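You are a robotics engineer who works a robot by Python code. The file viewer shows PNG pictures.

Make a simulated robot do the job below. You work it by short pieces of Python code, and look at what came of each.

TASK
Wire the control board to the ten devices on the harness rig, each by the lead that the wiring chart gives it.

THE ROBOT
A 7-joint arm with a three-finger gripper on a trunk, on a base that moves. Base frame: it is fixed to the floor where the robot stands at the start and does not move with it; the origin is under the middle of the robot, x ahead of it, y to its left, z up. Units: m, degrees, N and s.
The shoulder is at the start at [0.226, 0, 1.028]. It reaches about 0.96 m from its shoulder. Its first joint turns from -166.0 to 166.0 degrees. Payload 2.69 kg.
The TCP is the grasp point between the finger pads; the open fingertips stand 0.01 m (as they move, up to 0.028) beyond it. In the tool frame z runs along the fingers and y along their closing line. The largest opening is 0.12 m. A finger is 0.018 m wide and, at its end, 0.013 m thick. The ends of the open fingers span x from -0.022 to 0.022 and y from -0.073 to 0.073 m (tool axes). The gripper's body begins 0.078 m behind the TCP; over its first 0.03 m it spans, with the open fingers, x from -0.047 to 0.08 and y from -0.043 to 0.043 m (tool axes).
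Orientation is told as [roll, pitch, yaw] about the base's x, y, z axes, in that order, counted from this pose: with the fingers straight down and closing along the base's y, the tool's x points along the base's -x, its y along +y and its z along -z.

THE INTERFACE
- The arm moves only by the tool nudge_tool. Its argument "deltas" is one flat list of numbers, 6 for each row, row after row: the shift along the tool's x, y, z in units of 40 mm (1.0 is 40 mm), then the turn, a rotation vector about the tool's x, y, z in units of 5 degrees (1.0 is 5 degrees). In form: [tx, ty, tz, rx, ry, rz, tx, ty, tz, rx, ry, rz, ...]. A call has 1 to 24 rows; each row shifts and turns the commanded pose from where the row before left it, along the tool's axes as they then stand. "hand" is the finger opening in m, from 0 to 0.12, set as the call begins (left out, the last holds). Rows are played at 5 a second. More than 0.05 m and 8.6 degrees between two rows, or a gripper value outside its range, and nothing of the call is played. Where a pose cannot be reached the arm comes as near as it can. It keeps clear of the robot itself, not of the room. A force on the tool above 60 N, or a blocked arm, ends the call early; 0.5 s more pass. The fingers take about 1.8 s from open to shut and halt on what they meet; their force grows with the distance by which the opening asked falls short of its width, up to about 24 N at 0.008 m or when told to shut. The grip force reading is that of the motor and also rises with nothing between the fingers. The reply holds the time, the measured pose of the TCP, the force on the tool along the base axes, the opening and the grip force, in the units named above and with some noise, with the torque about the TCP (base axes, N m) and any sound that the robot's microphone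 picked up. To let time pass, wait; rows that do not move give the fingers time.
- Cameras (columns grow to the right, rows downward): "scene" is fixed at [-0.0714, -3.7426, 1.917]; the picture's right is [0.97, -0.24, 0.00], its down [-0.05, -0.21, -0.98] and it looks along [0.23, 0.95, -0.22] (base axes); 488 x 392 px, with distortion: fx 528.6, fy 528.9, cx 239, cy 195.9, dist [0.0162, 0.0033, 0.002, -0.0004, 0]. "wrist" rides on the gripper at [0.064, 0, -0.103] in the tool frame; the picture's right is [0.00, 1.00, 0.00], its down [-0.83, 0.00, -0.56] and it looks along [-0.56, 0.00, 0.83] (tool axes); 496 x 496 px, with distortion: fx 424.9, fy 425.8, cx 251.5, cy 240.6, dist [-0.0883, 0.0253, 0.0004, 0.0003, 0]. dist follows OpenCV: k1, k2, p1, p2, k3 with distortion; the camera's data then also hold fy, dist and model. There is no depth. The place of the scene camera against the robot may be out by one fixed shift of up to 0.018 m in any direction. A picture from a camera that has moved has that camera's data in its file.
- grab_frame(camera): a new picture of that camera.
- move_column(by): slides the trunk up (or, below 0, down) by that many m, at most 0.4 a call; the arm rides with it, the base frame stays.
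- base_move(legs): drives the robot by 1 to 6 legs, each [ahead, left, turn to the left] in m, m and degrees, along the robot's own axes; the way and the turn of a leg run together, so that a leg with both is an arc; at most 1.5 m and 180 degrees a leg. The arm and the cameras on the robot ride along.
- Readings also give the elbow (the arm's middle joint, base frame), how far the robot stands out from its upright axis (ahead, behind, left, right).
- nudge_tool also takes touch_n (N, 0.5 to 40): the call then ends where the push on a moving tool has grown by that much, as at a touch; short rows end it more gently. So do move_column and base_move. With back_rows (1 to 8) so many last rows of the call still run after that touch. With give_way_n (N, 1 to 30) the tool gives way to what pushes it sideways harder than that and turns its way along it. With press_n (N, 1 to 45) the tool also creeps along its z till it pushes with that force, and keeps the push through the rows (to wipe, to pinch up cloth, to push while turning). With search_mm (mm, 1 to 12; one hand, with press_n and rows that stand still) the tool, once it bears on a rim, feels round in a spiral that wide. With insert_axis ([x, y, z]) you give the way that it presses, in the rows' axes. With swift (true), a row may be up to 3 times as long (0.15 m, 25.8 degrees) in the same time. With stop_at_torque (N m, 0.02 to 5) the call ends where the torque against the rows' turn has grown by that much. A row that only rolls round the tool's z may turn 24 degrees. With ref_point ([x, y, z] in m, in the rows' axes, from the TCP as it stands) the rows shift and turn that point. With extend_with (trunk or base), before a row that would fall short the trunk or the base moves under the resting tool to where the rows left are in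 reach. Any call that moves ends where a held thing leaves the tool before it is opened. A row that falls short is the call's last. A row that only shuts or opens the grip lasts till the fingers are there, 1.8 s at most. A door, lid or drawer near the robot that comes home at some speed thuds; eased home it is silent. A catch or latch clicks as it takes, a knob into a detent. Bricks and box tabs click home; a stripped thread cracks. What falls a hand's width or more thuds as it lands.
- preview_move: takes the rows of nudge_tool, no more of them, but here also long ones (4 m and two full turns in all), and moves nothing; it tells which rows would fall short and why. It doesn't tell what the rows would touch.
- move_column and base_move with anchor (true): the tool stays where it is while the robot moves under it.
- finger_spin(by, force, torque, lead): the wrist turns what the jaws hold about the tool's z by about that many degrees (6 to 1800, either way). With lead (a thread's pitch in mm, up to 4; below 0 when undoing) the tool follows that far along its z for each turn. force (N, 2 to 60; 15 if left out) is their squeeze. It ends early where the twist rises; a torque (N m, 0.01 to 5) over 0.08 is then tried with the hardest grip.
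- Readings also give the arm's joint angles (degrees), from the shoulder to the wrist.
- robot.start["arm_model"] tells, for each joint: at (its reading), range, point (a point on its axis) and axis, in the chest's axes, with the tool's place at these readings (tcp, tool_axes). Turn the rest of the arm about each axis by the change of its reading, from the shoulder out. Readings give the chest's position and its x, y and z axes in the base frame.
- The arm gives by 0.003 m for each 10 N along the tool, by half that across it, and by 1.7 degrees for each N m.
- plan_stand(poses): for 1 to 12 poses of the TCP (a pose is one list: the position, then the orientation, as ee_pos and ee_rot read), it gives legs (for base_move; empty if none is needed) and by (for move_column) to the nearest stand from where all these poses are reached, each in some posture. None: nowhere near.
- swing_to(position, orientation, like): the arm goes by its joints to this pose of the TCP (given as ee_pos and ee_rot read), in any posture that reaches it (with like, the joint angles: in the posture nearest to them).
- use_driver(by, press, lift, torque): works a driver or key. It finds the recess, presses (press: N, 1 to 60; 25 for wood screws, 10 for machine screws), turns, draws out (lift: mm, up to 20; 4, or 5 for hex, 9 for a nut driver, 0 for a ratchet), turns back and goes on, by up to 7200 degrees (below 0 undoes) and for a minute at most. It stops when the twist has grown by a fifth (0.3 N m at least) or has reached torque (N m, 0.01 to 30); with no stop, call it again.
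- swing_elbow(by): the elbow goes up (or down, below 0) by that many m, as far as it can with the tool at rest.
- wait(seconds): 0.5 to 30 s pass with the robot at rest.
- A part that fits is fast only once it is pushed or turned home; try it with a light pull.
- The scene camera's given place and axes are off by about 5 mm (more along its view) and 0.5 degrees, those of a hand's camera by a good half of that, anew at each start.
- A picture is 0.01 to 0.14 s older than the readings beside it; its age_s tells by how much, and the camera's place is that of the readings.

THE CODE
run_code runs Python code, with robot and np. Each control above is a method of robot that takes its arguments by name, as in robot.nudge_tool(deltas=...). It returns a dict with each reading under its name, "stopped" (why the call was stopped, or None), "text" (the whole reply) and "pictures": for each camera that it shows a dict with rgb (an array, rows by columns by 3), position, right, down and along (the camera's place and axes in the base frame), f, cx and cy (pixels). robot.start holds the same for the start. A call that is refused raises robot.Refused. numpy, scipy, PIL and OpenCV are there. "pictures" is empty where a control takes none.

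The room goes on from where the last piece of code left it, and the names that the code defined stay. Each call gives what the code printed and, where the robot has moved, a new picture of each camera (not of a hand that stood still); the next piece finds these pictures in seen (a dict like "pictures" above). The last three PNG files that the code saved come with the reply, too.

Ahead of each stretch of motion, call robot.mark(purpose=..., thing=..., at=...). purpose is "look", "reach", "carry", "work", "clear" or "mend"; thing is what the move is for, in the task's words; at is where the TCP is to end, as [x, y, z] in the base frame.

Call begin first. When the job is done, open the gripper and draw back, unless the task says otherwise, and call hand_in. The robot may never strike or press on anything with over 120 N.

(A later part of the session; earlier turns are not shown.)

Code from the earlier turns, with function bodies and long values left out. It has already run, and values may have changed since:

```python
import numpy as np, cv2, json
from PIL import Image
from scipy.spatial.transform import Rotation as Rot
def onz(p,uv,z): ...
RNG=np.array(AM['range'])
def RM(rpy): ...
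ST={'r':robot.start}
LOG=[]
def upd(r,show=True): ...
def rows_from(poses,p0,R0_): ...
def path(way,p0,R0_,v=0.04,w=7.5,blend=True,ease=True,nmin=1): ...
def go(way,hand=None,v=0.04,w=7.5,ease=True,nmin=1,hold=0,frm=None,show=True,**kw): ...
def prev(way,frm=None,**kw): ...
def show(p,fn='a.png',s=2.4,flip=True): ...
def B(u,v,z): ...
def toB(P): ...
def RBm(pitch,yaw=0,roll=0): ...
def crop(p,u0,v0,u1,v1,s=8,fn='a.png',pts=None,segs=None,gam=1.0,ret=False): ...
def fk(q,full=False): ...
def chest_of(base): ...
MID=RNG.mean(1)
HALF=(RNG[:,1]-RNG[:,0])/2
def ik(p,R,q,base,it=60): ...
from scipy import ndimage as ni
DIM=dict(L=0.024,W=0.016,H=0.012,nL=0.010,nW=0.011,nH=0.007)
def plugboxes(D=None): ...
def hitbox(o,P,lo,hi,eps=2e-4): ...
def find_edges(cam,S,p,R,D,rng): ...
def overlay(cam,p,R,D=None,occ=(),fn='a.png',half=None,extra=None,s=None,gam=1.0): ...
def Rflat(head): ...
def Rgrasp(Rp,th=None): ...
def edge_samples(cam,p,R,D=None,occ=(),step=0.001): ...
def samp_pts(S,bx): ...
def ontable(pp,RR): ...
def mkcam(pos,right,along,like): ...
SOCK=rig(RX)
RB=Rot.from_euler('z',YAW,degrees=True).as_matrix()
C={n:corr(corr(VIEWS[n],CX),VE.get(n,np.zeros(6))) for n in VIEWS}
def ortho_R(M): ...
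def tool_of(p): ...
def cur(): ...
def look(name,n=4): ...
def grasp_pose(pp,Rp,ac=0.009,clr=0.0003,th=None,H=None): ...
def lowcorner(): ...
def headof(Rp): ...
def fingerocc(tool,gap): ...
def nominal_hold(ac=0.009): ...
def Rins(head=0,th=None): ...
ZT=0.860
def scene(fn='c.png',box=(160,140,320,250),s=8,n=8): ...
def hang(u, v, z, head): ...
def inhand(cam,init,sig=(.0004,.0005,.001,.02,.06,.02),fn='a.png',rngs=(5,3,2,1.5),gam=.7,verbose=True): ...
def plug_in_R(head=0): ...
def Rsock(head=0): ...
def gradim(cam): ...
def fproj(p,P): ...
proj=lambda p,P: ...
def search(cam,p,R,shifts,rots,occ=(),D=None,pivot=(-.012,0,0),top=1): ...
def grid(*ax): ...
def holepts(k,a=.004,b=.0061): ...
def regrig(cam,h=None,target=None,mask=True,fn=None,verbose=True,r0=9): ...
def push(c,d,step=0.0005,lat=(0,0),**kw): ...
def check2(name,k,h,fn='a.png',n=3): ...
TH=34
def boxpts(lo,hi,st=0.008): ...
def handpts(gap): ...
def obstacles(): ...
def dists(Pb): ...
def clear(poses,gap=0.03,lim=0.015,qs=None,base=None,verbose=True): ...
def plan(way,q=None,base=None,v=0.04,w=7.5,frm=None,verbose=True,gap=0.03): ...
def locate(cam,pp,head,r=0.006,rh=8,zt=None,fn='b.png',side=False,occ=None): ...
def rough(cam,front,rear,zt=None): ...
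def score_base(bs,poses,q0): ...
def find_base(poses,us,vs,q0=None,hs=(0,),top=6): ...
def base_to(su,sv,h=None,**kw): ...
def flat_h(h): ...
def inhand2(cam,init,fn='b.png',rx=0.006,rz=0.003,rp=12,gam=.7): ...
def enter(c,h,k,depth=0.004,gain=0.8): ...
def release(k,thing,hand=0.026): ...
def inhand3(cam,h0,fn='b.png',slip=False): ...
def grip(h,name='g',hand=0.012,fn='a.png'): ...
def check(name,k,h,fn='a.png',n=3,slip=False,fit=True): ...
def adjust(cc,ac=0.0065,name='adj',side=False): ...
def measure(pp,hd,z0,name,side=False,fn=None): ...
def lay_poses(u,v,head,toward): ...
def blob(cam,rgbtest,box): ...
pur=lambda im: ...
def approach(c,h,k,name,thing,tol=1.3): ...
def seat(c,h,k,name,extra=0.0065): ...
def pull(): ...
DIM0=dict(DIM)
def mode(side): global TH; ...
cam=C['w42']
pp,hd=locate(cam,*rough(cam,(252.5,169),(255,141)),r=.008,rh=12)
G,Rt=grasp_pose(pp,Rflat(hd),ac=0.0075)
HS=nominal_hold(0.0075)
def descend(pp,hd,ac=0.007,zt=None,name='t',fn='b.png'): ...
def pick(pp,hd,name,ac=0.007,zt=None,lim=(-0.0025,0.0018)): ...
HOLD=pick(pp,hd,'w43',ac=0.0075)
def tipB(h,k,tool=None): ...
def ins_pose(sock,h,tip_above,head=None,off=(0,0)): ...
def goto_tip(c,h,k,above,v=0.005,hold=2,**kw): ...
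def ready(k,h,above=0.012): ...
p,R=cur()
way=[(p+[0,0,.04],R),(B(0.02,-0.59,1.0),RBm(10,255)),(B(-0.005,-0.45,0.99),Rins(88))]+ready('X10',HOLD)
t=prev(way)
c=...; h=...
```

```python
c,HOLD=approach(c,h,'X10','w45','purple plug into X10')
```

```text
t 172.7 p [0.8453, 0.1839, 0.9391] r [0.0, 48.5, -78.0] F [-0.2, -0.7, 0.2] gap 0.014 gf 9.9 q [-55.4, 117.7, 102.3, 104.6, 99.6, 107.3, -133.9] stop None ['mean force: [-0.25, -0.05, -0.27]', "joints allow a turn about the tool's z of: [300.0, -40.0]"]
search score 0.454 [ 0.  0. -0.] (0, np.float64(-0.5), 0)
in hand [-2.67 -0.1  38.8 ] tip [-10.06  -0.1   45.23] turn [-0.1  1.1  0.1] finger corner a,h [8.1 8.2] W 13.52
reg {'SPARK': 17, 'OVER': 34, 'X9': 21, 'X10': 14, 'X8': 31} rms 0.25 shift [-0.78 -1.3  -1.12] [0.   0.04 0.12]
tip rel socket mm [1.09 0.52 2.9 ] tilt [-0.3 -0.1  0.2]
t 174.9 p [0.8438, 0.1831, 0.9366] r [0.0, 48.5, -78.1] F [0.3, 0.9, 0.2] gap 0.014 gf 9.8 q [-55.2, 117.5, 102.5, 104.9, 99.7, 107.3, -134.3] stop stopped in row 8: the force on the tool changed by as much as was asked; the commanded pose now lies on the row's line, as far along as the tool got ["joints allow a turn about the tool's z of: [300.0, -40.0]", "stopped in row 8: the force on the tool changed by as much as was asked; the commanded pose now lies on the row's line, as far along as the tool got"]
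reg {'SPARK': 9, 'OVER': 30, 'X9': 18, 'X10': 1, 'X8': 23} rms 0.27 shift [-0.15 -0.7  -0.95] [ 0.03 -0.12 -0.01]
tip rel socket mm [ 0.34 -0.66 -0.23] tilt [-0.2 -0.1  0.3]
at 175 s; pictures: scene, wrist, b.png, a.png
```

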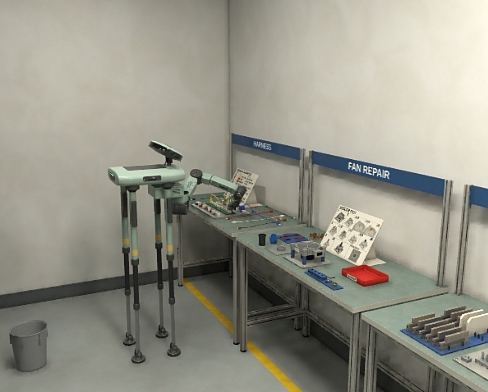

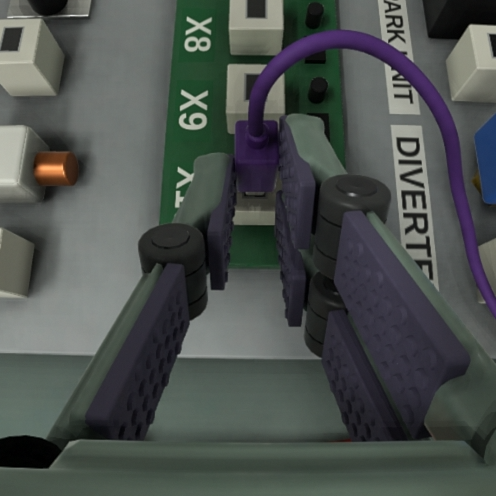

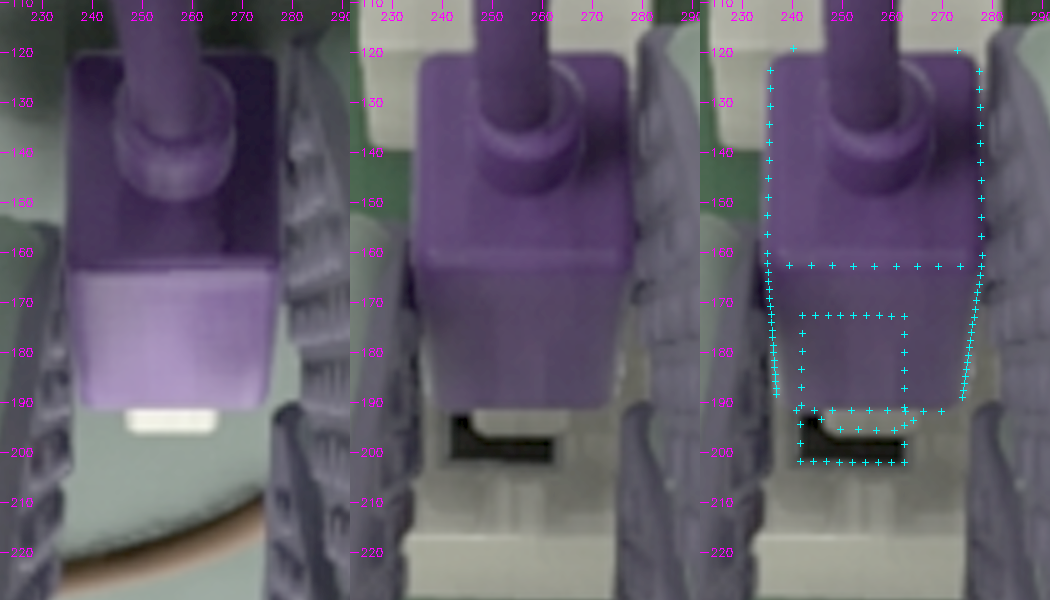

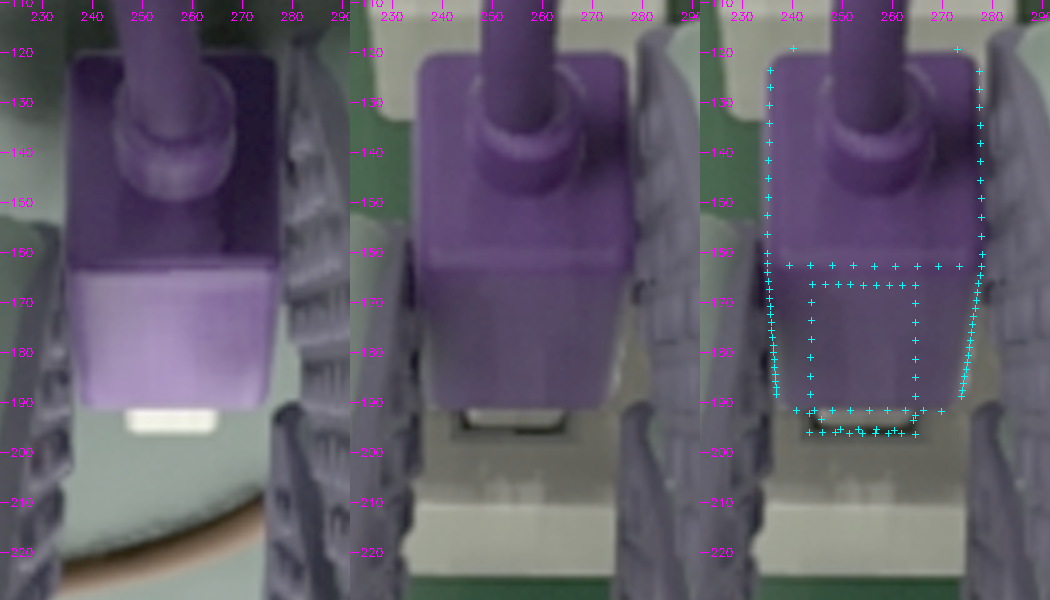

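```python
def seat(c,h,k,name,extra=0.0065):
    t,a=tipB(h,k,c['tool']);d=min(0.018,max(0.008,t[2]*1e-3+0.0095+extra))
    l=-0.6*np.clip(t[:2],-1,1)*1e-3
    r=push(c,d,step=0.001,lat=l,touch_n=22,hand=round(DIM['W']-0.008,4));snapped='snap' in r['text']
    c,_=check(name,k,h,fit=False)
    ok=pull() if snapped else False
    if snapped and not ok: ok=pull()
    print('snapped',snapped,'holds',ok);return c,ok
c,ok=seat(c,HOLD,'X10','w46')
print(onz(C['w36'],[(221,429),(220,408),(181,128)],ZT+.008));print(toB(onz(C['w36'],[(221,429),(220,408),(181,128)],ZT+.008)))
```

```text
t 178.2 p [0.8437, 0.1817, 0.9277] r [0.5, 49.7, -77.6] F [-2.0, -4.1, 20.1] gap 0.014 gf 23.8 q [-54.3, 116.7, 103.9, 105.1, 100.9, 107.4, -135.7] stop None ["joints allow a turn about the tool's z of: [300.0, -40.0]", 'heard: snap']
reg {'X8': 11, 'X9': 23, 'OVER': 20} rms 0.23 shift [-0.41 -1.88 -0.33] [-0.02  0.01 -0.01]
tip rel socket mm [ 0.33 -1.04 -7.93] tilt [ 0.7 -0.3  0.5]
t 179.6 p [0.8444, 0.1838, 0.9324] r [-0.2, 47.8, -78.3] F [0.4, -1.5, -10.5] gap 0.014 gf 24.2 q [-55.6, 117.2, 102.4, 104.9, 99.5, 106.8, -134.2] stop None ['mean force: [0.2, -2.05, -9.8]', "joints allow a turn about the tool's z of: [300.0, -40.0]"]
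pull: commanded 16.3 mm, rose 4.7 mm, force [0.2, -2.05, -9.8]
t 180.5 p [0.8443, 0.1836, 0.9385] r [0.1, 48.7, -78.0] F [-1.2, -0.4, 0.6] gap 0.014 gf 24.0 q [-55.2, 117.6, 102.5, 104.7, 99.5, 107.4, -134.2] stop None ['mean force: [-1.37, 0.01, -0.08]', "joints allow a turn about the tool's z of: [300.0, -40.0]", 'heard: pop']
pull: commanded 2.4 mm, rose 6.1 mm, force [-1.37, 0.01, -0.08]
snapped True holds False
[[0.639  0.8121 0.868 ]
 [0.6621 0.8188 0.868 ]
 [1.048  0.9742 0.868 ]]
[[-0.0756  0.2531  0.868 ]
 [-0.0515  0.2549  0.868 ]
 [ 0.3576  0.3301  0.868 ]]
at 181 s; pictures: scene, wrist, a.png
```

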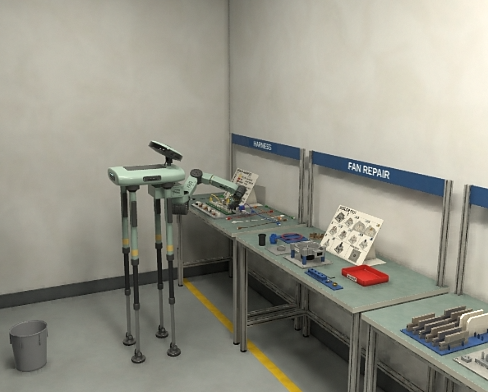

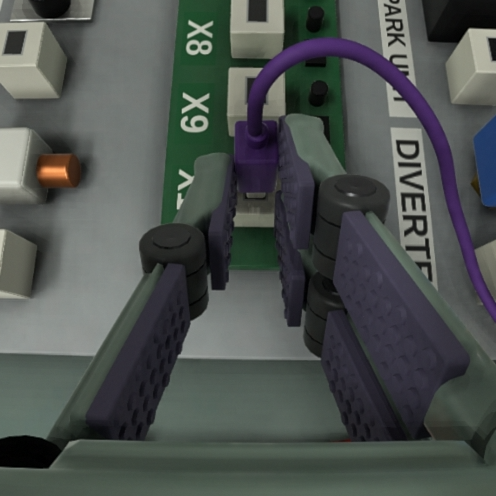

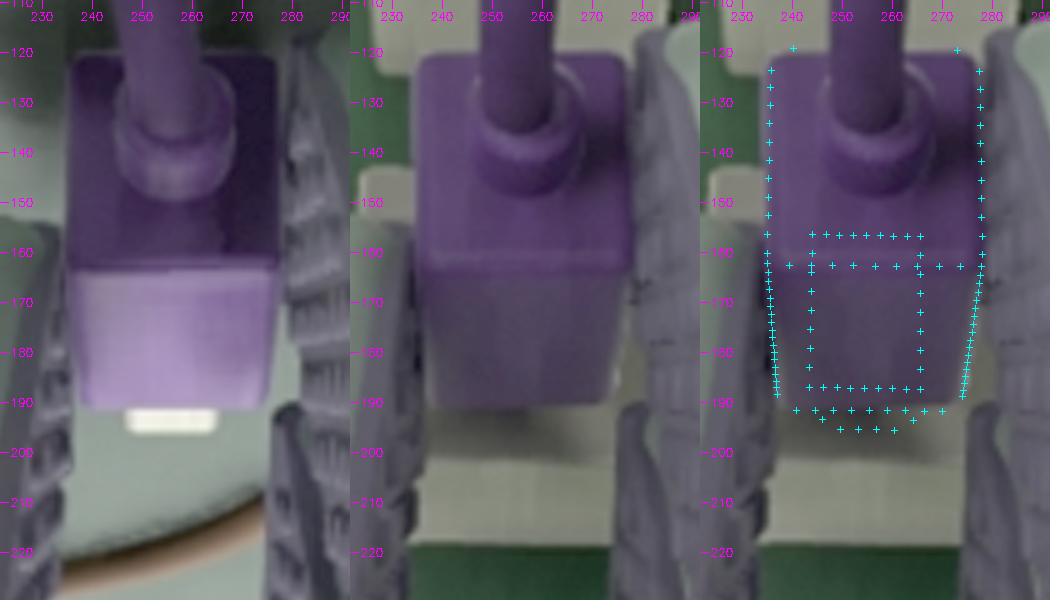

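```python
def pull():
    f=max(ST['r']['wrist_force'][2],0);p,R=cur();z0=ST['r']['ee_pos'][2];d1=f/2.9*1e-3
    ds=([d1*.5,d1] if d1>.001 else [])+list(d1+np.arange(1,20)*.0007);ds=[d for d in ds if d<(f+5)/1.3*1e-3]
    r=upd(robot.nudge_tool(deltas=rows_from([(p+[0,0,d],R) for d in ds],p,R),touch_n=float(f+2.5)));dz=r['ee_pos'][2]-z0
    ok=('pop' not in r['text']) and dz<0.003 and (bool(r['stopped']) or r['wrist_force'][2]<-1.5)
    print('pull: rose %.1f mm'%(dz*1e3),'holds',ok);return ok
def seat(c,h,k,name,extra=0.0065):
    t,a=tipB(h,k,c['tool']);d=min(0.018,max(0.008,t[2]*1e-3+0.0095+extra))
    l=-0.6*np.clip(t[:2],-1,1)*1e-3
    r=push(c,d,step=0.001,lat=l,touch_n=22,hand=round(DIM['W']-0.008,4));snapped='snap' in r['text']
    c,_=check(name,k,h,fit=False)
    ok=pull() if snapped else False
    print('snapped',snapped,'holds',ok);return c,ok
c,h=check('w47','X10',HOLD,fn='b.png');t,a=tipB(h,'X10',c['tool'])
robot.mark(purpose='mend',thing='purple plug into X10',at=list(ins_pose('X10',HOLD,-DIM['nL'])[0]))
if np.abs(t[:2]).max()<1.2:
    HOLD=h;c,ok=seat(c,HOLD,'X10','w48',extra=0.004)
```

```text
search score 0.432 [0.   0.   0.15] (0, np.float64(-0.5), 0)
in hand [-2.88 -0.07 38.6 ] tip [-10.32  -0.07  44.97] turn [-0.   0.6  0. ] finger corner a,h [8.1 8. ] W 13.32
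reg {'SPARK': 13, 'OVER': 40, 'X9': 20, 'X10': 2, 'X8': 27} rms 0.22 shift [-0.65 -1.31  0.44] [-0.19  0.05 -0.1 ]
tip rel socket mm [ 0.12 -0.74  1.85] tilt [-0.9  0.   0.5]
t 183.7 p [0.8443, 0.1823, 0.9284] r [0.1, 49.1, -77.8] F [-3.4, -3.6, 13.0] gap 0.014 gf 24.5 q [-54.7, 116.8, 103.6, 104.9, 100.5, 107.2, -135.1] stop None ["joints allow a turn about the tool's z of: [300.0, -40.0]", 'heard: snap']
reg {'X8': 11, 'X9': 20, 'OVER': 20} rms 0.25 shift [-1.2  -2.22 -1.03] [-0.02  0.01 -0.04]
tip rel socket mm [ 0.15 -0.67 -7.4 ] tilt [-0.3 -0.2  0.5]
t 187.0 p [0.8442, 0.1832, 0.9333] r [-0.7, 47.8, -78.5] F [-3.5, -2.8, -9.7] gap 0.014 gf 23.5 q [-55.4, 117.3, 102.5, 104.5, 99.2, 106.8, -133.8] stop None ["joints allow a turn about the tool's z of: [300.0, -40.0]"]
pull: rose 4.9 mm holds False
snapped True holds False
at 187 s; pictures: scene, wrist, b.png, a.png
```

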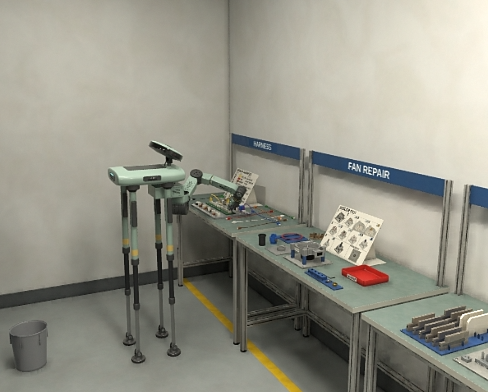

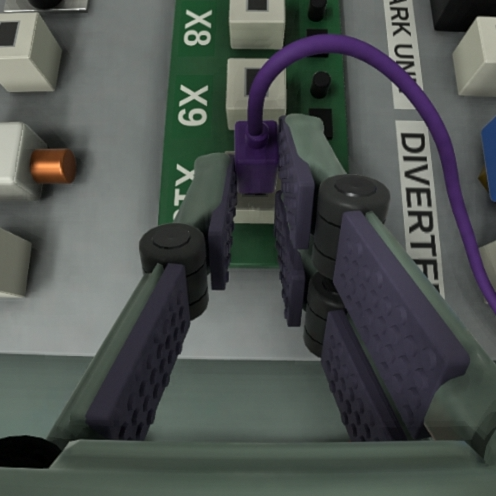

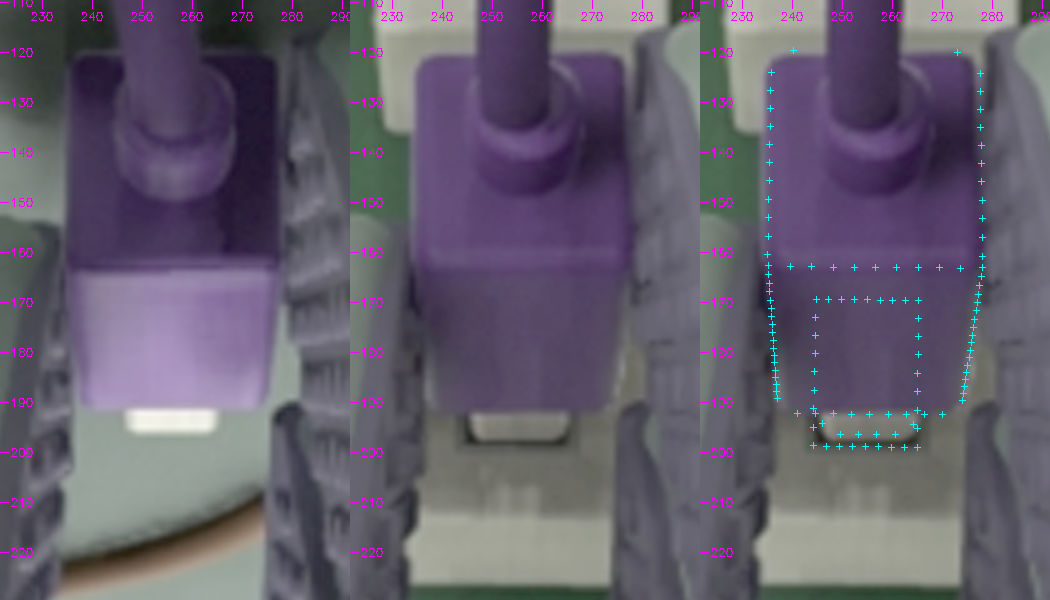

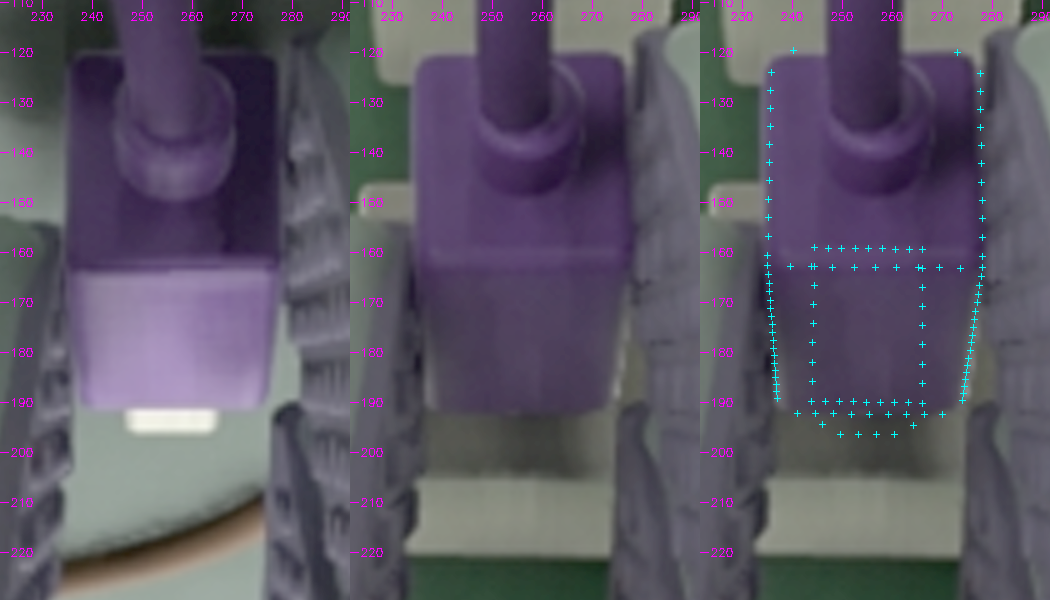

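```python
def pull(target=-2.5):
    z0=ST['r']['ee_pos'][2];f=ST['r']['wrist_force'][2];k=2.9
    for i in range(3):
        d=(f-target)/k*1e-3;p,R=cur();ss=(.5,1,1,1) if d>.002 else (1,1,1)
        r=upd(robot.nudge_tool(deltas=rows_from([(p+[0,0,d*s],R) for s in ss],p,R)),False);f1=r['mean force'][2]
        print(' up %.1f mm -> %.1f N'%(d*1e3,f1),[l for l in r['text'].split('\n') if 'heard' in l]);f=f1;k=3.2
        if f<-1.3:break
    dz=r['ee_pos'][2]-z0;ok=f<-1.0 and dz<0.0025 and 'pop' not in r['text'];print('pull: rose %.1f mm'%(dz*1e3),'holds',ok);return ok
c['tool']=cur()
r=push(c,0.014,step=0.001)
c,_=check('w49','X10',HOLD,fit=False)
```

```text
t 190.0 p [0.8439, 0.1831, 0.9289] r [0.3, 49.2, -77.8] F [-1.0, -2.2, 12.3] gap 0.014 gf 23.0 q [-54.7, 116.9, 103.6, 105.1, 100.6, 107.1, -135.2] stop None ["joints allow a turn about the tool's z of: [300.0, -40.0]"]
reg {'X8': 13, 'X9': 20, 'OVER': 20} rms 0.22 shift [-0.12 -1.24 -0.56] [ 0.13  0.08 -0.04]
tip rel socket mm [ 0.2  -0.58 -7.17] tilt [-0.1 -0.4  0.4]
at 190 s; pictures: scene, wrist, a.png
```

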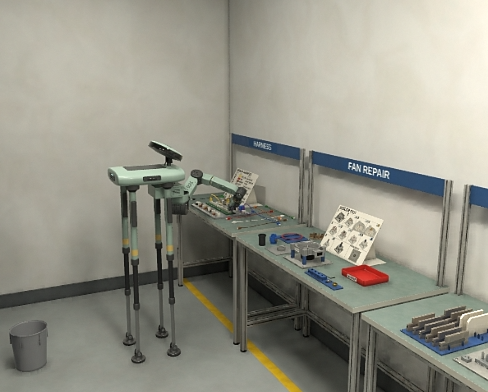

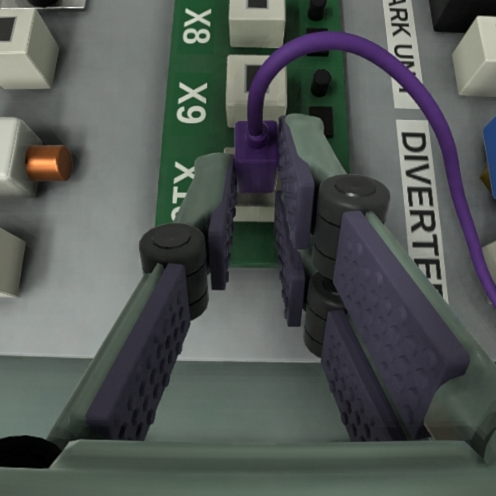

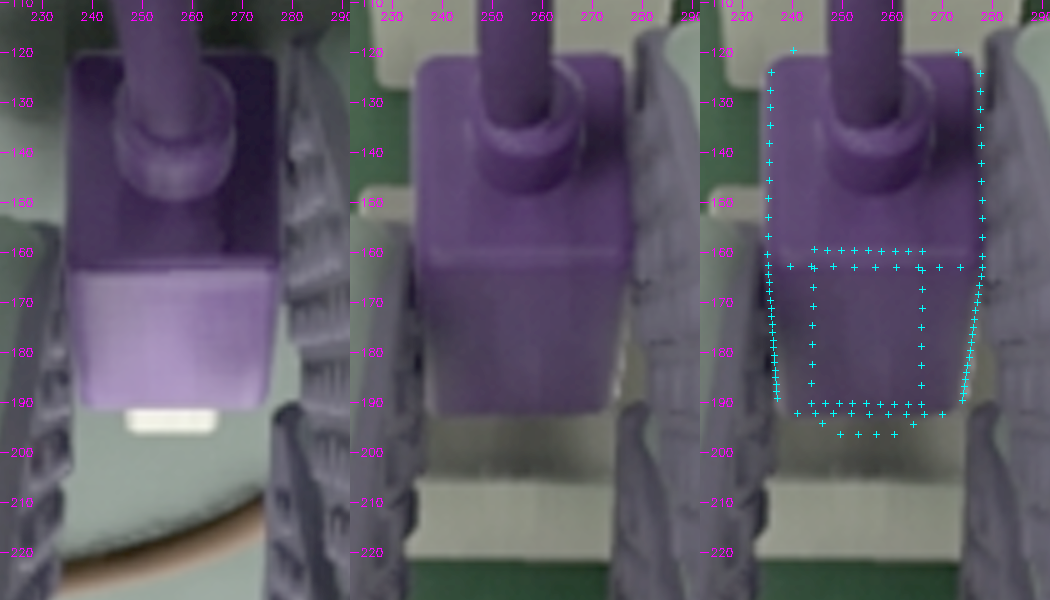

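```python
def press_to(F=17,k=2.0):
    f=ST['r']['wrist_force'][2];z0=ST['r']['ee_pos'][2]
    if f>=F-1.5:return
    d=(F-f)/k*1e-3;p,R=cur()
    r=upd(robot.nudge_tool(deltas=rows_from([(p-[0,0,d*s],R) for s in (.33,.66,1,1,1)],p,R)),False)
    print(' down %.1f mm -> %.1f N, sank %.1f mm'%(d*1e3,r['mean force'][2],(z0-r['ee_pos'][2])*1e3),[l for l in r['text'].split('\n') if 'heard' in l]);return r
press_to(18,2.4)
c,_=check('w50','X10',HOLD,fit=False,fn='b.png')
ok=pull();c,_=check('w51','X10',HOLD,fit=False)
```

```text
down 2.4 mm -> 14.4 N, sank 0.1 mm []
reg {'X8': 13, 'X9': 22, 'OVER': 20} rms 0.34 shift [ 0.78 -2.3  -0.71] [ 0.1   0.06 -0.  ]
tip rel socket mm [ 0.17 -0.43 -7.42] tilt [ 0.1 -0.3  0.4]
 up 6.0 mm -> 3.4 N []
 up 1.8 mm -> -0.9 N []
 up 0.5 mm -> -0.8 N []
pull: rose 0.9 mm holds False
reg {'X8': 11, 'X9': 20, 'OVER': 20} rms 0.19 shift [-0.23 -1.37 -0.82] [ 0.05  0.09 -0.02]
tip rel socket mm [ 0.2  -0.6  -6.93] tilt [-1.   0.   0.4]
at 193 s; pictures: scene, wrist, b.png, a.png
```

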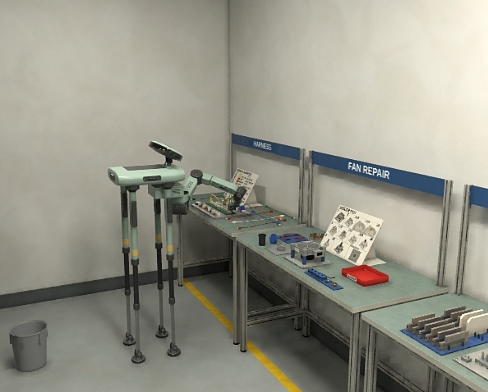

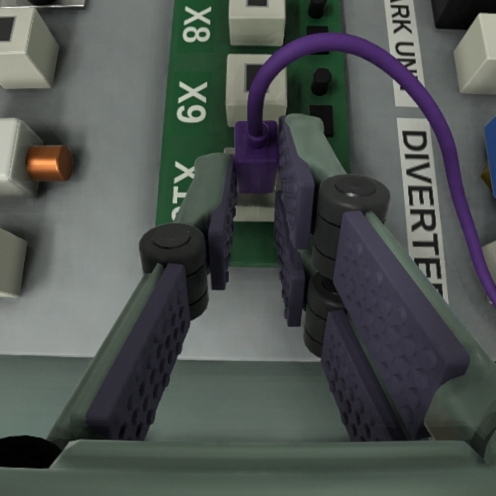

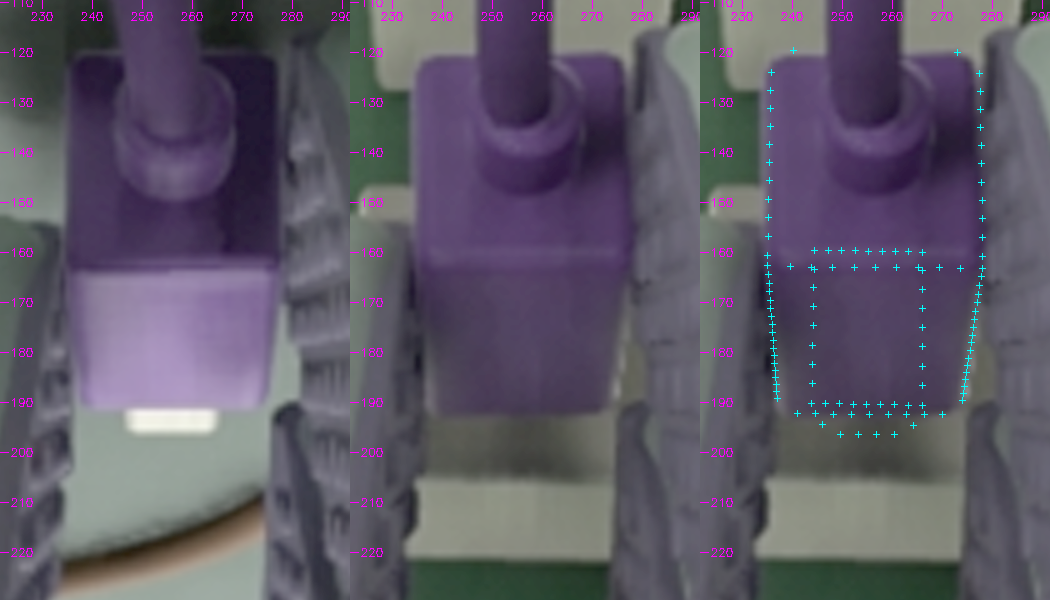

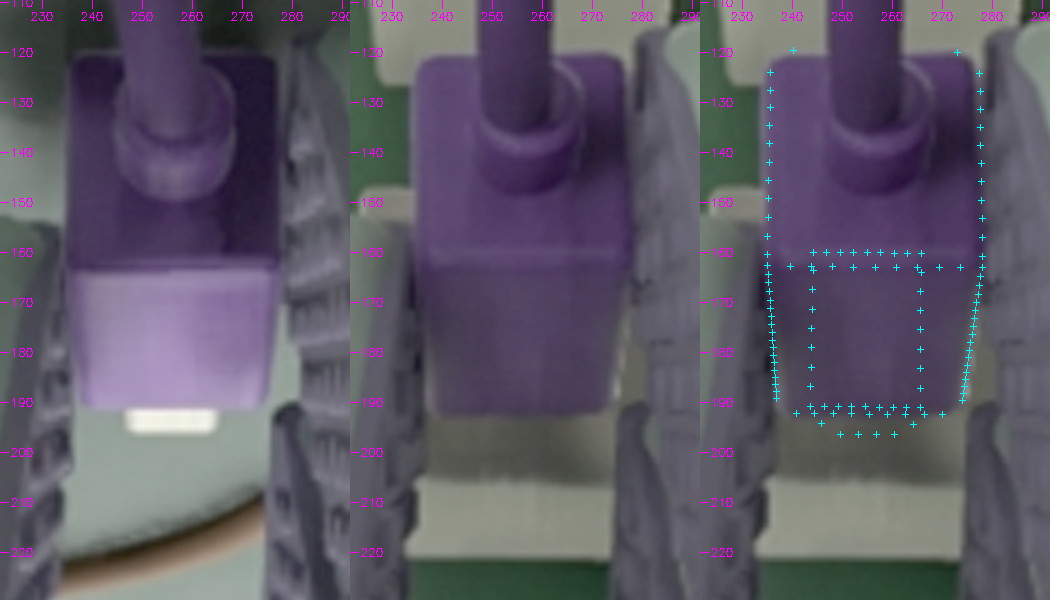

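```python
def rows_edges(c,c0=246,c1=264,r0=184,r1=226):
    pr=c['rgb'][r0:r1,c0:c1].astype(float).mean(1);z=ni.zoom(pr,(8,1),order=3,grid_mode=True,mode='nearest');g=np.linalg.norm(ni.gaussian_filter1d(z,3,axis=0,order=1),axis=1)*8
    pk=[i for i in range(1,len(g)-1) if g[i]>g[i-1] and g[i]>=g[i+1] and g[i]>5];return [(round(r0+(i+.5)/8-.5,1),round(g[i])) for i in pk]
for n in ['w23','w24','w32','w40','w46','w48','w49','w50','w51']: print(n,rows_edges(C[n]),C[n]['ee_pos'][2])
Image.fromarray(np.hstack([crop(C[n],228,170,284,230,7,None,ret=True,gam=.6) for n in ('w46','w48','w51')])).save('a.png')
```

```text
w23 [(195.3, 11), (208.4, 19)] 0.9261
w24 [(195.3, 10), (209.4, 23)] 0.9266
w32 [(192.7, 14), (206.4, 16)] 0.9261
w40 [(191.2, 6), (193.6, 37), (207.3, 26), (209.6, 7)] 0.9263
w46 [(191.4, 6), (201.7, 32), (218.3, 62)] 0.9277
w48 [(192.3, 6), (205.4, 39), (220.6, 57)] 0.9284
w49 [(192.6, 10), (206.1, 42), (221.2, 64)] 0.9289
w50 [(192.6, 9), (206.1, 40), (221.2, 61)] 0.9288
w51 [(192.8, 9), (206.3, 35), (220.9, 66)] 0.9297
at 193 s; pictures: a.png
```

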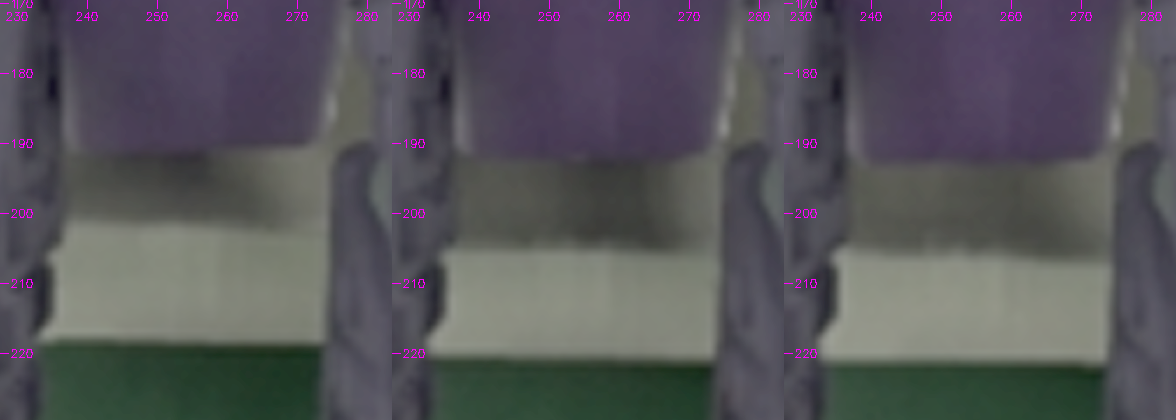

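```python
robot.mark(purpose='work',thing='purple plug into X10',at=list(ins_pose('X10',HOLD,-DIM['nL'])[0]))
c['tool']=cur()
r=push(c,0.013,step=0.001,touch_n=26)
c,_=check('w52','X10',HOLD,fit=False);print(rows_edges(C['w52']))
```

```text
t 196.2 p [0.8433, 0.1818, 0.9283] r [0.7, 49.8, -77.5] F [0.2, -6.1, 23.5] gap 0.014 gf 24.2 q [-54.4, 116.8, 104.0, 105.2, 101.1, 107.2, -135.7] stop None ["joints allow a turn about the tool's z of: [300.0, -40.0]"]
reg {'X8': 11, 'X9': 22, 'OVER': 19} rms 0.21 shift [-0.14 -1.48 -0.45] [-0.04  0.04  0.05]
tip rel socket mm [ 0.29 -1.02 -7.98] tilt [ 0.4 -0.5  0.3]
[(191.3, 13), (203.4, 43), (219.6, 72)]
at 196 s; pictures: scene, wrist, a.png
```

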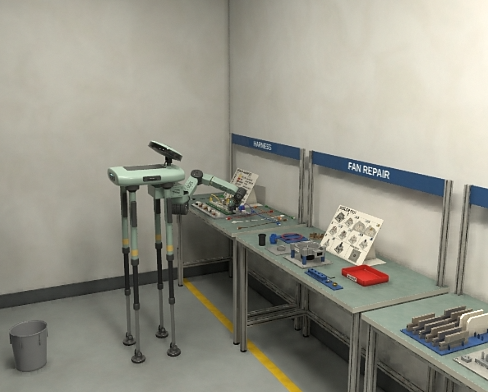

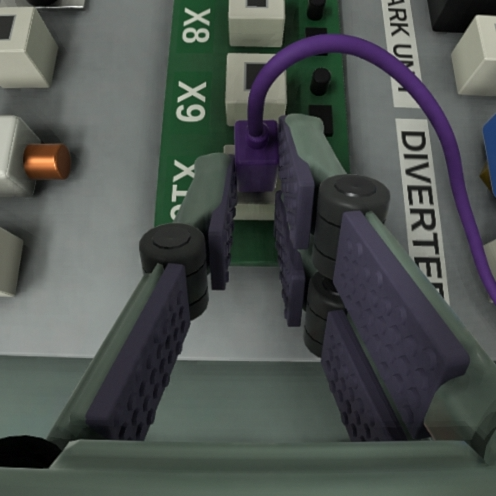

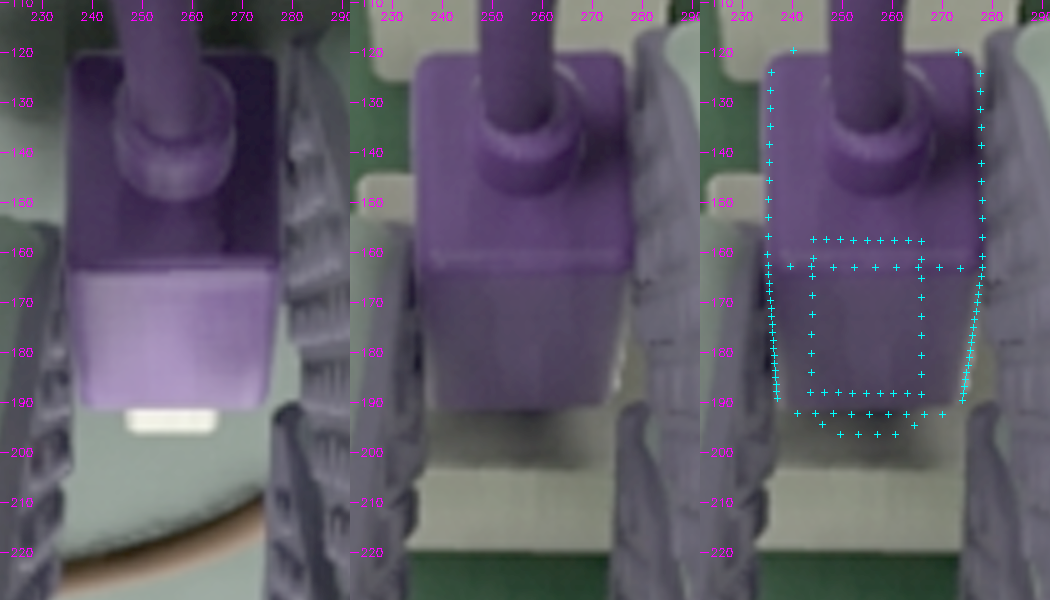

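```python
def pull(target=-3.0):
    z0=ST['r']['ee_pos'][2];f=ST['r']['wrist_force'][2];k=2.7;txt=''
    for i in range(2):
        d=(f-target*(i>0))/k*1e-3+(.0005 if i else 0);p,R=cur();ss=(.5,1,1,1) if d>.002 else (1,1,1)
        r=upd(robot.nudge_tool(deltas=rows_from([(p+[0,0,d*s],R) for s in ss],p,R)),False);f1=r['mean force'][2];txt+=r['text']
        print(' up %.1f mm -> %.1f N'%(d*1e3,f1),[l for l in r['text'].split('\n') if 'heard' in l]);f=f1;k=2.1
        if f<-1.3:break
    dz=r['ee_pos'][2]-z0;ok=f<0.5 and dz<0.0028 and 'pop' not in txt;print('pull: rose %.1f mm'%(dz*1e3),'holds',ok);return ok
ok=pull()
SIDE_BACK=None
mode(False);ST['head']=0;HN=nominal_hold(0.0065)
cam=C['w38'];ppb,hdb=locate(cam,*rough(cam,(163,60),(204,58)),fn='b.png',r=.004)
G,Rt=grasp_pose(ppb,Rflat(hdb),ac=0.0065)
L=lay_poses(-0.075,-0.56,-100,(-0.04,-0.336))
poses=[(G+[0,0,.04],Rt),(G,Rt),(B(0.17,-0.66,1.10),Rins(-90)),(B(0.13,-0.64,1.25),Rins(-90))]+L+[ins_pose('X9',HN,0.1),ins_pose('X9',HN,-0.01)]
res=find_base(poses,[-0.44,-0.39,-0.34],[-0.75,-0.68,-0.6,-0.52],q0=[-40,108,100,55,90,100,60],top=5)
```

```text
up 8.7 mm -> 3.9 N []
 up 3.8 mm -> -2.5 N []
pull: rose -0.1 mm holds True
search score 0.568 [ 0.4858 -3.0032  0.    ] (0, 0, np.float64(-0.5))
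fit n 142 rms 0.32 d [ 0.19 -0.34  0.01] [-0.  0. -1.] sd [0.08 0.14 0.1 ] [0.1 0.1 0.5] {}
plug at [ 0.215  -0.3556  0.8666] heading 91.7
(np.float64(2.2), -0.44, -0.52, 0) [[-28, 109, 108, 57, 95, 102, 66], [-28, 107, 110, 59, 95, 99, 63], [-37, 99, 70, 65, 43, 80, 55], [-34, 109, 57, 53, 43, 94, 47], [-68, 102, 50, 84, 24, 102, 49], [-73, 103, 56, 87, 21, 100, 56], [-78, 104, 65, 80, 20, 106, 69], [-116, 108, 68, 140, 96, 42, -42], [-114, 102, 88, 145, 125, 38, -55]]
(np.float64(0.6), -0.34, -0.6, 0) [[-52, 111, 98, 86, 97, 103, 59], [-52, 109, 101, 87, 99, 100, 56], [-58, 96, 66, 88, 39, 79, 51], [-55, 106, 52, 77, 35, 92, 42], [-86, 101, 47, 90, 14, 109, 52], [-92, 103, 55, 93, 12, 108, 62], [-95, 105, 67, 84, 14, 114, 77], [-145, 117, 71, 139, 51, 26, 9], [-139, 118, 93, 144, 80, 10, -6]]
(np.float64(0.2), -0.39, -0.6, 0) [[-44, 110, 102, 72, 98, 101, 65], [-44, 107, 104, 74, 99, 98, 62], [-51, 97, 67, 76, 41, 83, 55], [-48, 108, 55, 64, 37, 96, 47], [-79, 103, 51, 83, 18, 110, 55], [-84, 104, 58, 85, 16, 108, 63], [-87, 107, 70, 76, 16, 115, 78], [-133, 114, 73, 135, 69, 29, -9], [-129, 105, 90, 140, 101, 25, -25]]
(np.float64(0.0), -0.44, -0.6, 0) [[-34, 108, 106, 54, 98, 99, 73], [-34, 106, 109, 56, 99, 96, 70], [-42, 99, 69, 61, 42, 88, 60], [-39, 111, 59, 47, 39, 101, 53], [-72, 105, 54, 73, 21, 112, 57], [-76, 105, 60, 76, 19, 110, 65], [-79, 113, 81, 66, 12, 115, 86], [-121, 110, 74, 130, 82, 34, -21], [-119, 103, 90, 135, 108, 28, -33]]
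(np.float64(-3.3), -0.39, -0.52, 0) [[-37, 111, 103, 74, 94, 104, 57], [-37, 109, 105, 75, 95, 101, 55], [-45, 97, 68, 80, 43, 76, 49], [-42, 107, 54, 69, 42, 89, 40], [-74, 100, 46, 92, 21, 100, 45], [-80, 102, 53, 96, 18, 98, 54], [-86, 103, 63, 89, 17, 104, 68], [-128, 109, 64, 145, 88, 38, -36], [-123, 124, 93, 147, 141, 13, -80]]
at 198 s; pictures: scene, wrist, b.png
```

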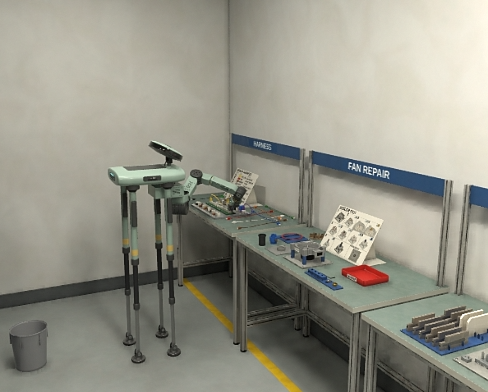

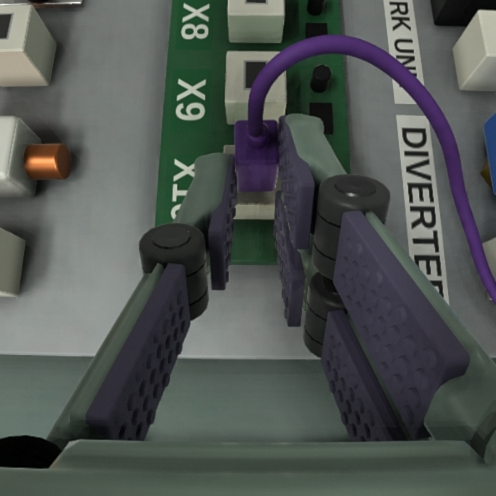

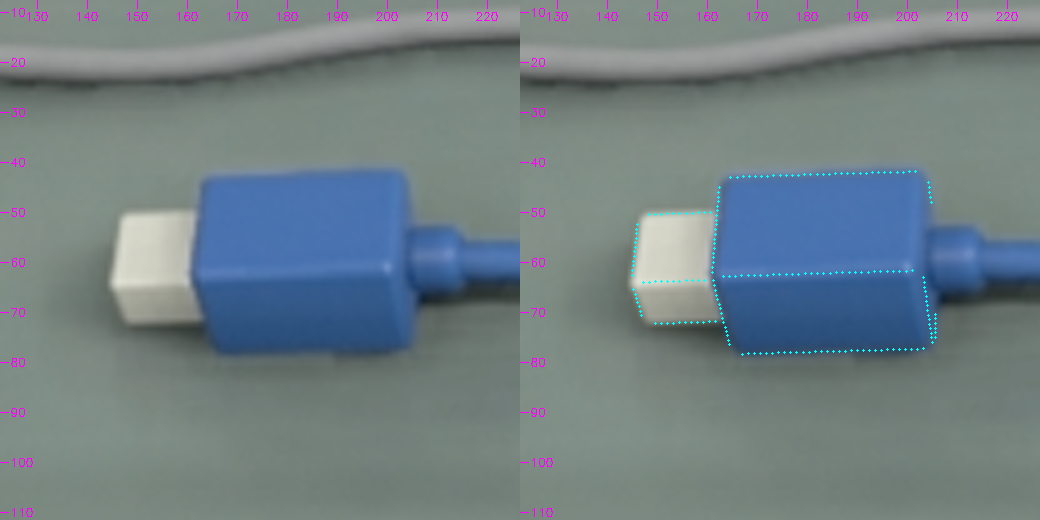

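```python
L=lay_poses(0.185,-0.545,-55,(0.05,-0.345))
poses=[(G+[0,0,.04],Rt),(G,Rt),(B(0.18,-0.64,1.10),Rins(-85)),(B(0.15,-0.6,1.25),Rins(-70))]+L+[ins_pose('X9',HN,0.1),ins_pose('X9',HN,-0.01),grasp_pose(B(0.18,-0.55,ZT+.0066),Rflat(-90))]
res=find_base(poses,[-0.45,-0.42,-0.38],[-0.68,-0.62,-0.56],q0=[-40,108,100,55,90,100,60],top=4)
```

```text
(np.float64(15.3), -0.42, -0.68, 0) [[-42, 107, 104, 56, 101, 96, 78], [-43, 105, 106, 58, 102, 94, 75], [-51, 98, 68, 59, 41, 92, 63], [-55, 109, 56, 56, 44, 93, 45], [-66, 106, 54, 57, 50, 92, 43], [-70, 102, 55, 63, 50, 90, 44], [-78, 99, 59, 65, 45, 91, 52], [-123, 102, 74, 120, 72, 41, -1], [-123, 102, 92, 125, 83, 26, -2], [-53, 104, 105, 57, 36, 86, -89]]
(np.float64(15.3), -0.38, -0.68, 0) [[-50, 109, 101, 70, 101, 98, 73], [-51, 106, 102, 72, 103, 96, 70], [-58, 96, 66, 72, 40, 89, 59], [-62, 107, 54, 67, 42, 91, 41], [-72, 104, 52, 67, 47, 91, 40], [-77, 101, 55, 72, 46, 88, 42], [-85, 99, 59, 73, 41, 90, 50], [-130, 102, 73, 124, 67, 41, 5], [-130, 101, 91, 128, 77, 26, 6], [-61, 106, 103, 70, 36, 82, -91]]
(np.float64(15.2), -0.45, -0.62, 0) [[-32, 107, 107, 48, 99, 97, 77], [-33, 105, 109, 51, 99, 95, 74], [-43, 99, 69, 56, 43, 88, 61], [-48, 109, 57, 55, 48, 90, 42], [-61, 105, 53, 61, 54, 87, 37], [-65, 101, 55, 67, 53, 85, 38], [-75, 98, 58, 71, 48, 85, 45], [-117, 103, 73, 126, 85, 41, -18], [-117, 102, 91, 131, 104, 28, -28], [-47, 100, 97, 55, 44, 86, -96]]
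(np.float64(13.2), -0.45, -0.68, 0) [[-34, 106, 108, 42, 100, 94, 84], [-35, 103, 109, 45, 101, 92, 81], [-44, 100, 69, 48, 41, 95, 67], [-49, 111, 59, 45, 45, 96, 50], [-60, 108, 56, 48, 51, 93, 47], [-64, 103, 56, 55, 52, 91, 47], [-73, 100, 60, 58, 47, 92, 53], [-118, 102, 75, 118, 76, 41, -4], [-118, 102, 92, 122, 87, 26, -7], [-46, 101, 105, 44, 38, 91, -86]]
at 198 s; pictures: none, as the robot has not moved
```

```python
def ikmin(p,R,q,base,W=None,it=8,k=0.0):
    c,Rc=chest_of(base);p=Rc.T@(p-c);R=Rc.T@R;q=np.array(q,float);W=np.ones(7) if W is None else np.array(W,float)
    for i in range(it):
        pp,RR,pts,axs=fk(q,True);e=np.r_[p-pp,Rot.from_matrix(R@RR.T).as_rotvec()*0.3];J=np.r_[np.cross(axs,pp-pts).T,axs.T*0.3]
        w=W.copy();m=HALF-np.abs(q-MID)
        for t in range(2):
            dq=w*(J.T@np.linalg.solve((J*w)@J.T+1e-6*np.eye(6),e));bad=(m<0.3)&(np.sign(dq)==np.sign(q-MID))
            if not bad.any():break
            w=w*~bad
        dq*=min(1,0.3/max(np.abs(dq).max(),1e-9));q=np.clip(q+np.degrees(dq),RNG[:,0],RNG[:,1])
    pp,RR,pts,axs=fk(q,True);err=np.linalg.norm(p-pp)+0.3*np.linalg.norm(Rot.from_matrix(R@RR.T).as_rotvec())
    return q,err,toB(c+Rc@pts[3]),(HALF-np.abs(q-MID)).min()
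for a,b in zip(LOG[:-1],LOG[1:]):
    qa,qb=np.array(a['joint angles']),np.array(b['joint angles'])
    if np.abs(qa-qb).max()<25 or np.abs(qa-qb).max()>150 or np.abs(np.array(a['robot x, y, heading'])-b['robot x, y, heading'])[:2].max()>.01:continue
    bs=b['robot x, y, heading'];q=qa.copy()
    for p,R in path([(np.array(b['ee_pos']),RM(b['ee_rot']))],np.array(a['ee_pos']),RM(a['ee_rot']),.02,4): q,e,el,m=ikmin(p,R,q,bs,it=3)
    print(b['time_s'],'j2 from',qa[1],'obs',qb[1],'model %.0f'%q[1],'obs elbow',toB(b['elbow']).round(2),'j5-7',qb[4:])
```

```text
5.8 j2 from 112.3 obs 116.6 model 124 obs elbow [-0.31 -0.03  1.2 ] j5-7 [-128.8 -106.5  -53.7]
8.2 j2 from 116.6 obs 122.7 model 124 obs elbow [-0.18 -0.3   1.23] j5-7 [-117.9 -111.6  -70.5]
40.2 j2 from 116.1 obs 115.6 model 124 obs elbow [-0.17 -0.23  1.2 ] j5-7 [119.1  95.7 -59.5]
48.6 j2 from 115.6 obs 107.0 model 108 obs elbow [-0.31 -0.    1.15] j5-7 [134.3  94.5 -49.9]
58.0 j2 from 107.0 obs 70.5 model 62 obs elbow [-0.54  0.05  0.92] j5-7 [110.   64.1 -16.1]
74.2 j2 from 65.7 obs 98.5 model 98 obs elbow [-0.38  0.05  1.1 ] j5-7 [97.3 80.9 -8.3]
82.6 j2 from 99.8 obs 103.7 model 103 obs elbow [-0.17  0.1   1.11] j5-7 [102.9 108.   63.9]
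90.3 j2 from 101.4 obs 104.4 model 103 obs elbow [-0.33  0.22  1.13] j5-7 [78.4 89.6 -8.7]
93.9 j2 from 104.4 obs 98.5 model 94 obs elbow [-0.29  0.21  1.09] j5-7 [135.4  70.7 -80. ]
106.7 j2 from 96.8 obs 113.1 model 114 obs elbow [-0.34  0.21  1.16] j5-7 [ 68.8 115.4  10.5]
115.2 j2 from 110.2 obs 105.5 model 111 obs elbow [-0.43  0.24  1.14] j5-7 [74.2 75.5  3.5]
125.6 j2 from 112.9 obs 114.4 model 119 obs elbow [-0.32  0.19  1.2 ] j5-7 [67.7 80.7 -8.2]
134.9 j2 from 114.4 obs 98.2 model 98 obs elbow [-0.24 -0.35  1.11] j5-7 [56. 93. 33.]
144.7 j2 from 78.9 obs 72.4 model 73 obs elbow [-0.41 -0.27  0.93] j5-7 [124.6  68.2 -30.5]
158.1 j2 from 70.5 obs 108.2 model 99 obs elbow [-0.22 -0.39  1.15] j5-7 [ 86.  104.9 -74.7]
160.9 j2 from 108.2 obs 96.1 model 90 obs elbow [-0.18 -0.43  1.07] j5-7 [ 53.9 103.4 -86.4]
168.8 j2 from 91.0 obs 116.3 model 121 obs elbow [-0.25 -0.38  1.19] j5-7 [  73.2  101.1 -123.4]
171.4 j2 from 116.3 obs 118.6 model 122 obs elbow [-0.28 -0.36  1.19] j5-7 [  98.7  107.5 -133.2]
at 198 s; pictures: none, as the robot has not moved
```

```python
def plan(way,q=None,base=None,v=0.03,w=6,frm=None,verbose=True,gap=0.03):
    q=np.array(ST['r']['joint angles'] if q is None else q,float);base=base or ST['r']['robot x, y, heading']
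    p0,Rr=frm or cur();worst=(0,999,9);ps=path(way,p0,Rr,v,w);qs=[]
    for p,R in ps:
        q1,e,el,m=ikmin(p,R,q,base,it=5)
        if e>0.002: q1,e,el,m=ik(p,R,q,base,it=14)
        q=q1;worst=(max(worst[0],e),min(worst[1],m),min(worst[2],el[2]));qs.append(q)
        if verbose>1: print(toB(p).round(2),q.round(0),'%.3f'%e,el.round(2))
    res=clear(ps,gap,qs=qs,base=base,verbose=False)
    if verbose: print('plan: err %.3f margin %.0f elbow z %.2f'%worst,q.round(0),'rows',len(ps),'near',res)
    return res
def safe(way,gap=0.03,allow=('tip',),**kw):
    res=plan(way,gap=gap,**kw);t=prev(way)
    bad={k:v for k,v in res.items() if (k[1] not in allow and v[0]<5) or (k[0].startswith(('chart','wall','post','sign')) and v[0]<8)}
    if not t.startswith('every') or bad: print('NOT SAFE',t,bad);return False
    return True
back=release('X10','purple plug in X10',hand=0.024)
robot.mark(purpose='reach',thing='blue lead, left plug',at=list(G))
way=[back,(B(0.03,-0.50,1.08),RBm(30,250)),(B(0.10,-0.47,1.10),RBm(15,190))]
if safe(way):
    go(way,v=0.035,w=8,hand=0.03)
    base_to(-0.42,-0.66,anchor=True)
    cam=look('w53',2);show(cam,flip=False,s=2)
    way=[(G+[0,0,0.11]+RB@[0.005,0,0],Rt),(G+[0,0,0.035],Rt)]
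    plan(way+[(G,Rt)]);print(prev(way+[(G,Rt)]))
```

```text
t 199.1 p [0.8431, 0.1823, 0.9298] r [0.1, 48.1, -78.2] F [0.4, 0.7, 0.0] gap 0.0238 gf 0.0 q [-55.5, 117.1, 102.9, 105.4, 100.0, 106.4, -134.7] stop None ['mean force: [0.18, -0.63, -0.09]', "joints allow a turn about the tool's z of: [300.0, -40.0]"]
plan: err 0.000 margin 1 elbow z 1.18 [-54. 113.  72.  73.  81. 100. -35.] rows 18 near {('plug X10', 'tip'): (6.6, 0)}
t 202.3 p [0.953, 0.1402, 1.0999] r [-0.1, 14.7, -158.3] F [-0.1, 0.3, 0.5] gap 0.03 gf 0.1 q [-54.3, 112.1, 71.0, 72.9, 82.0, 101.7, -34.4] stop None ["joints allow a turn about the tool's z of: [200.0, -140.0]"]
t 204.7 p [0.9548, 0.1427, 1.0982] r [-0.3, 14.9, -158.1] F [0.4, -0.4, 0.3] gap 0.03 gf 0.1 q [-68.9, 109.6, 64.8, 85.2, 79.8, 103.3, -33.5] stop None []
shoulder [-0.4172 -0.6626  1.028 ]
plan: err 0.000 margin 4 elbow z 1.10 [-44. 102.  99.  61. 108.  98.  74.] rows 23 near {('bench', 'tip'): (0.3, 22)}
every row is in reach
at 205 s; pictures: scene, wrist, a.png
```

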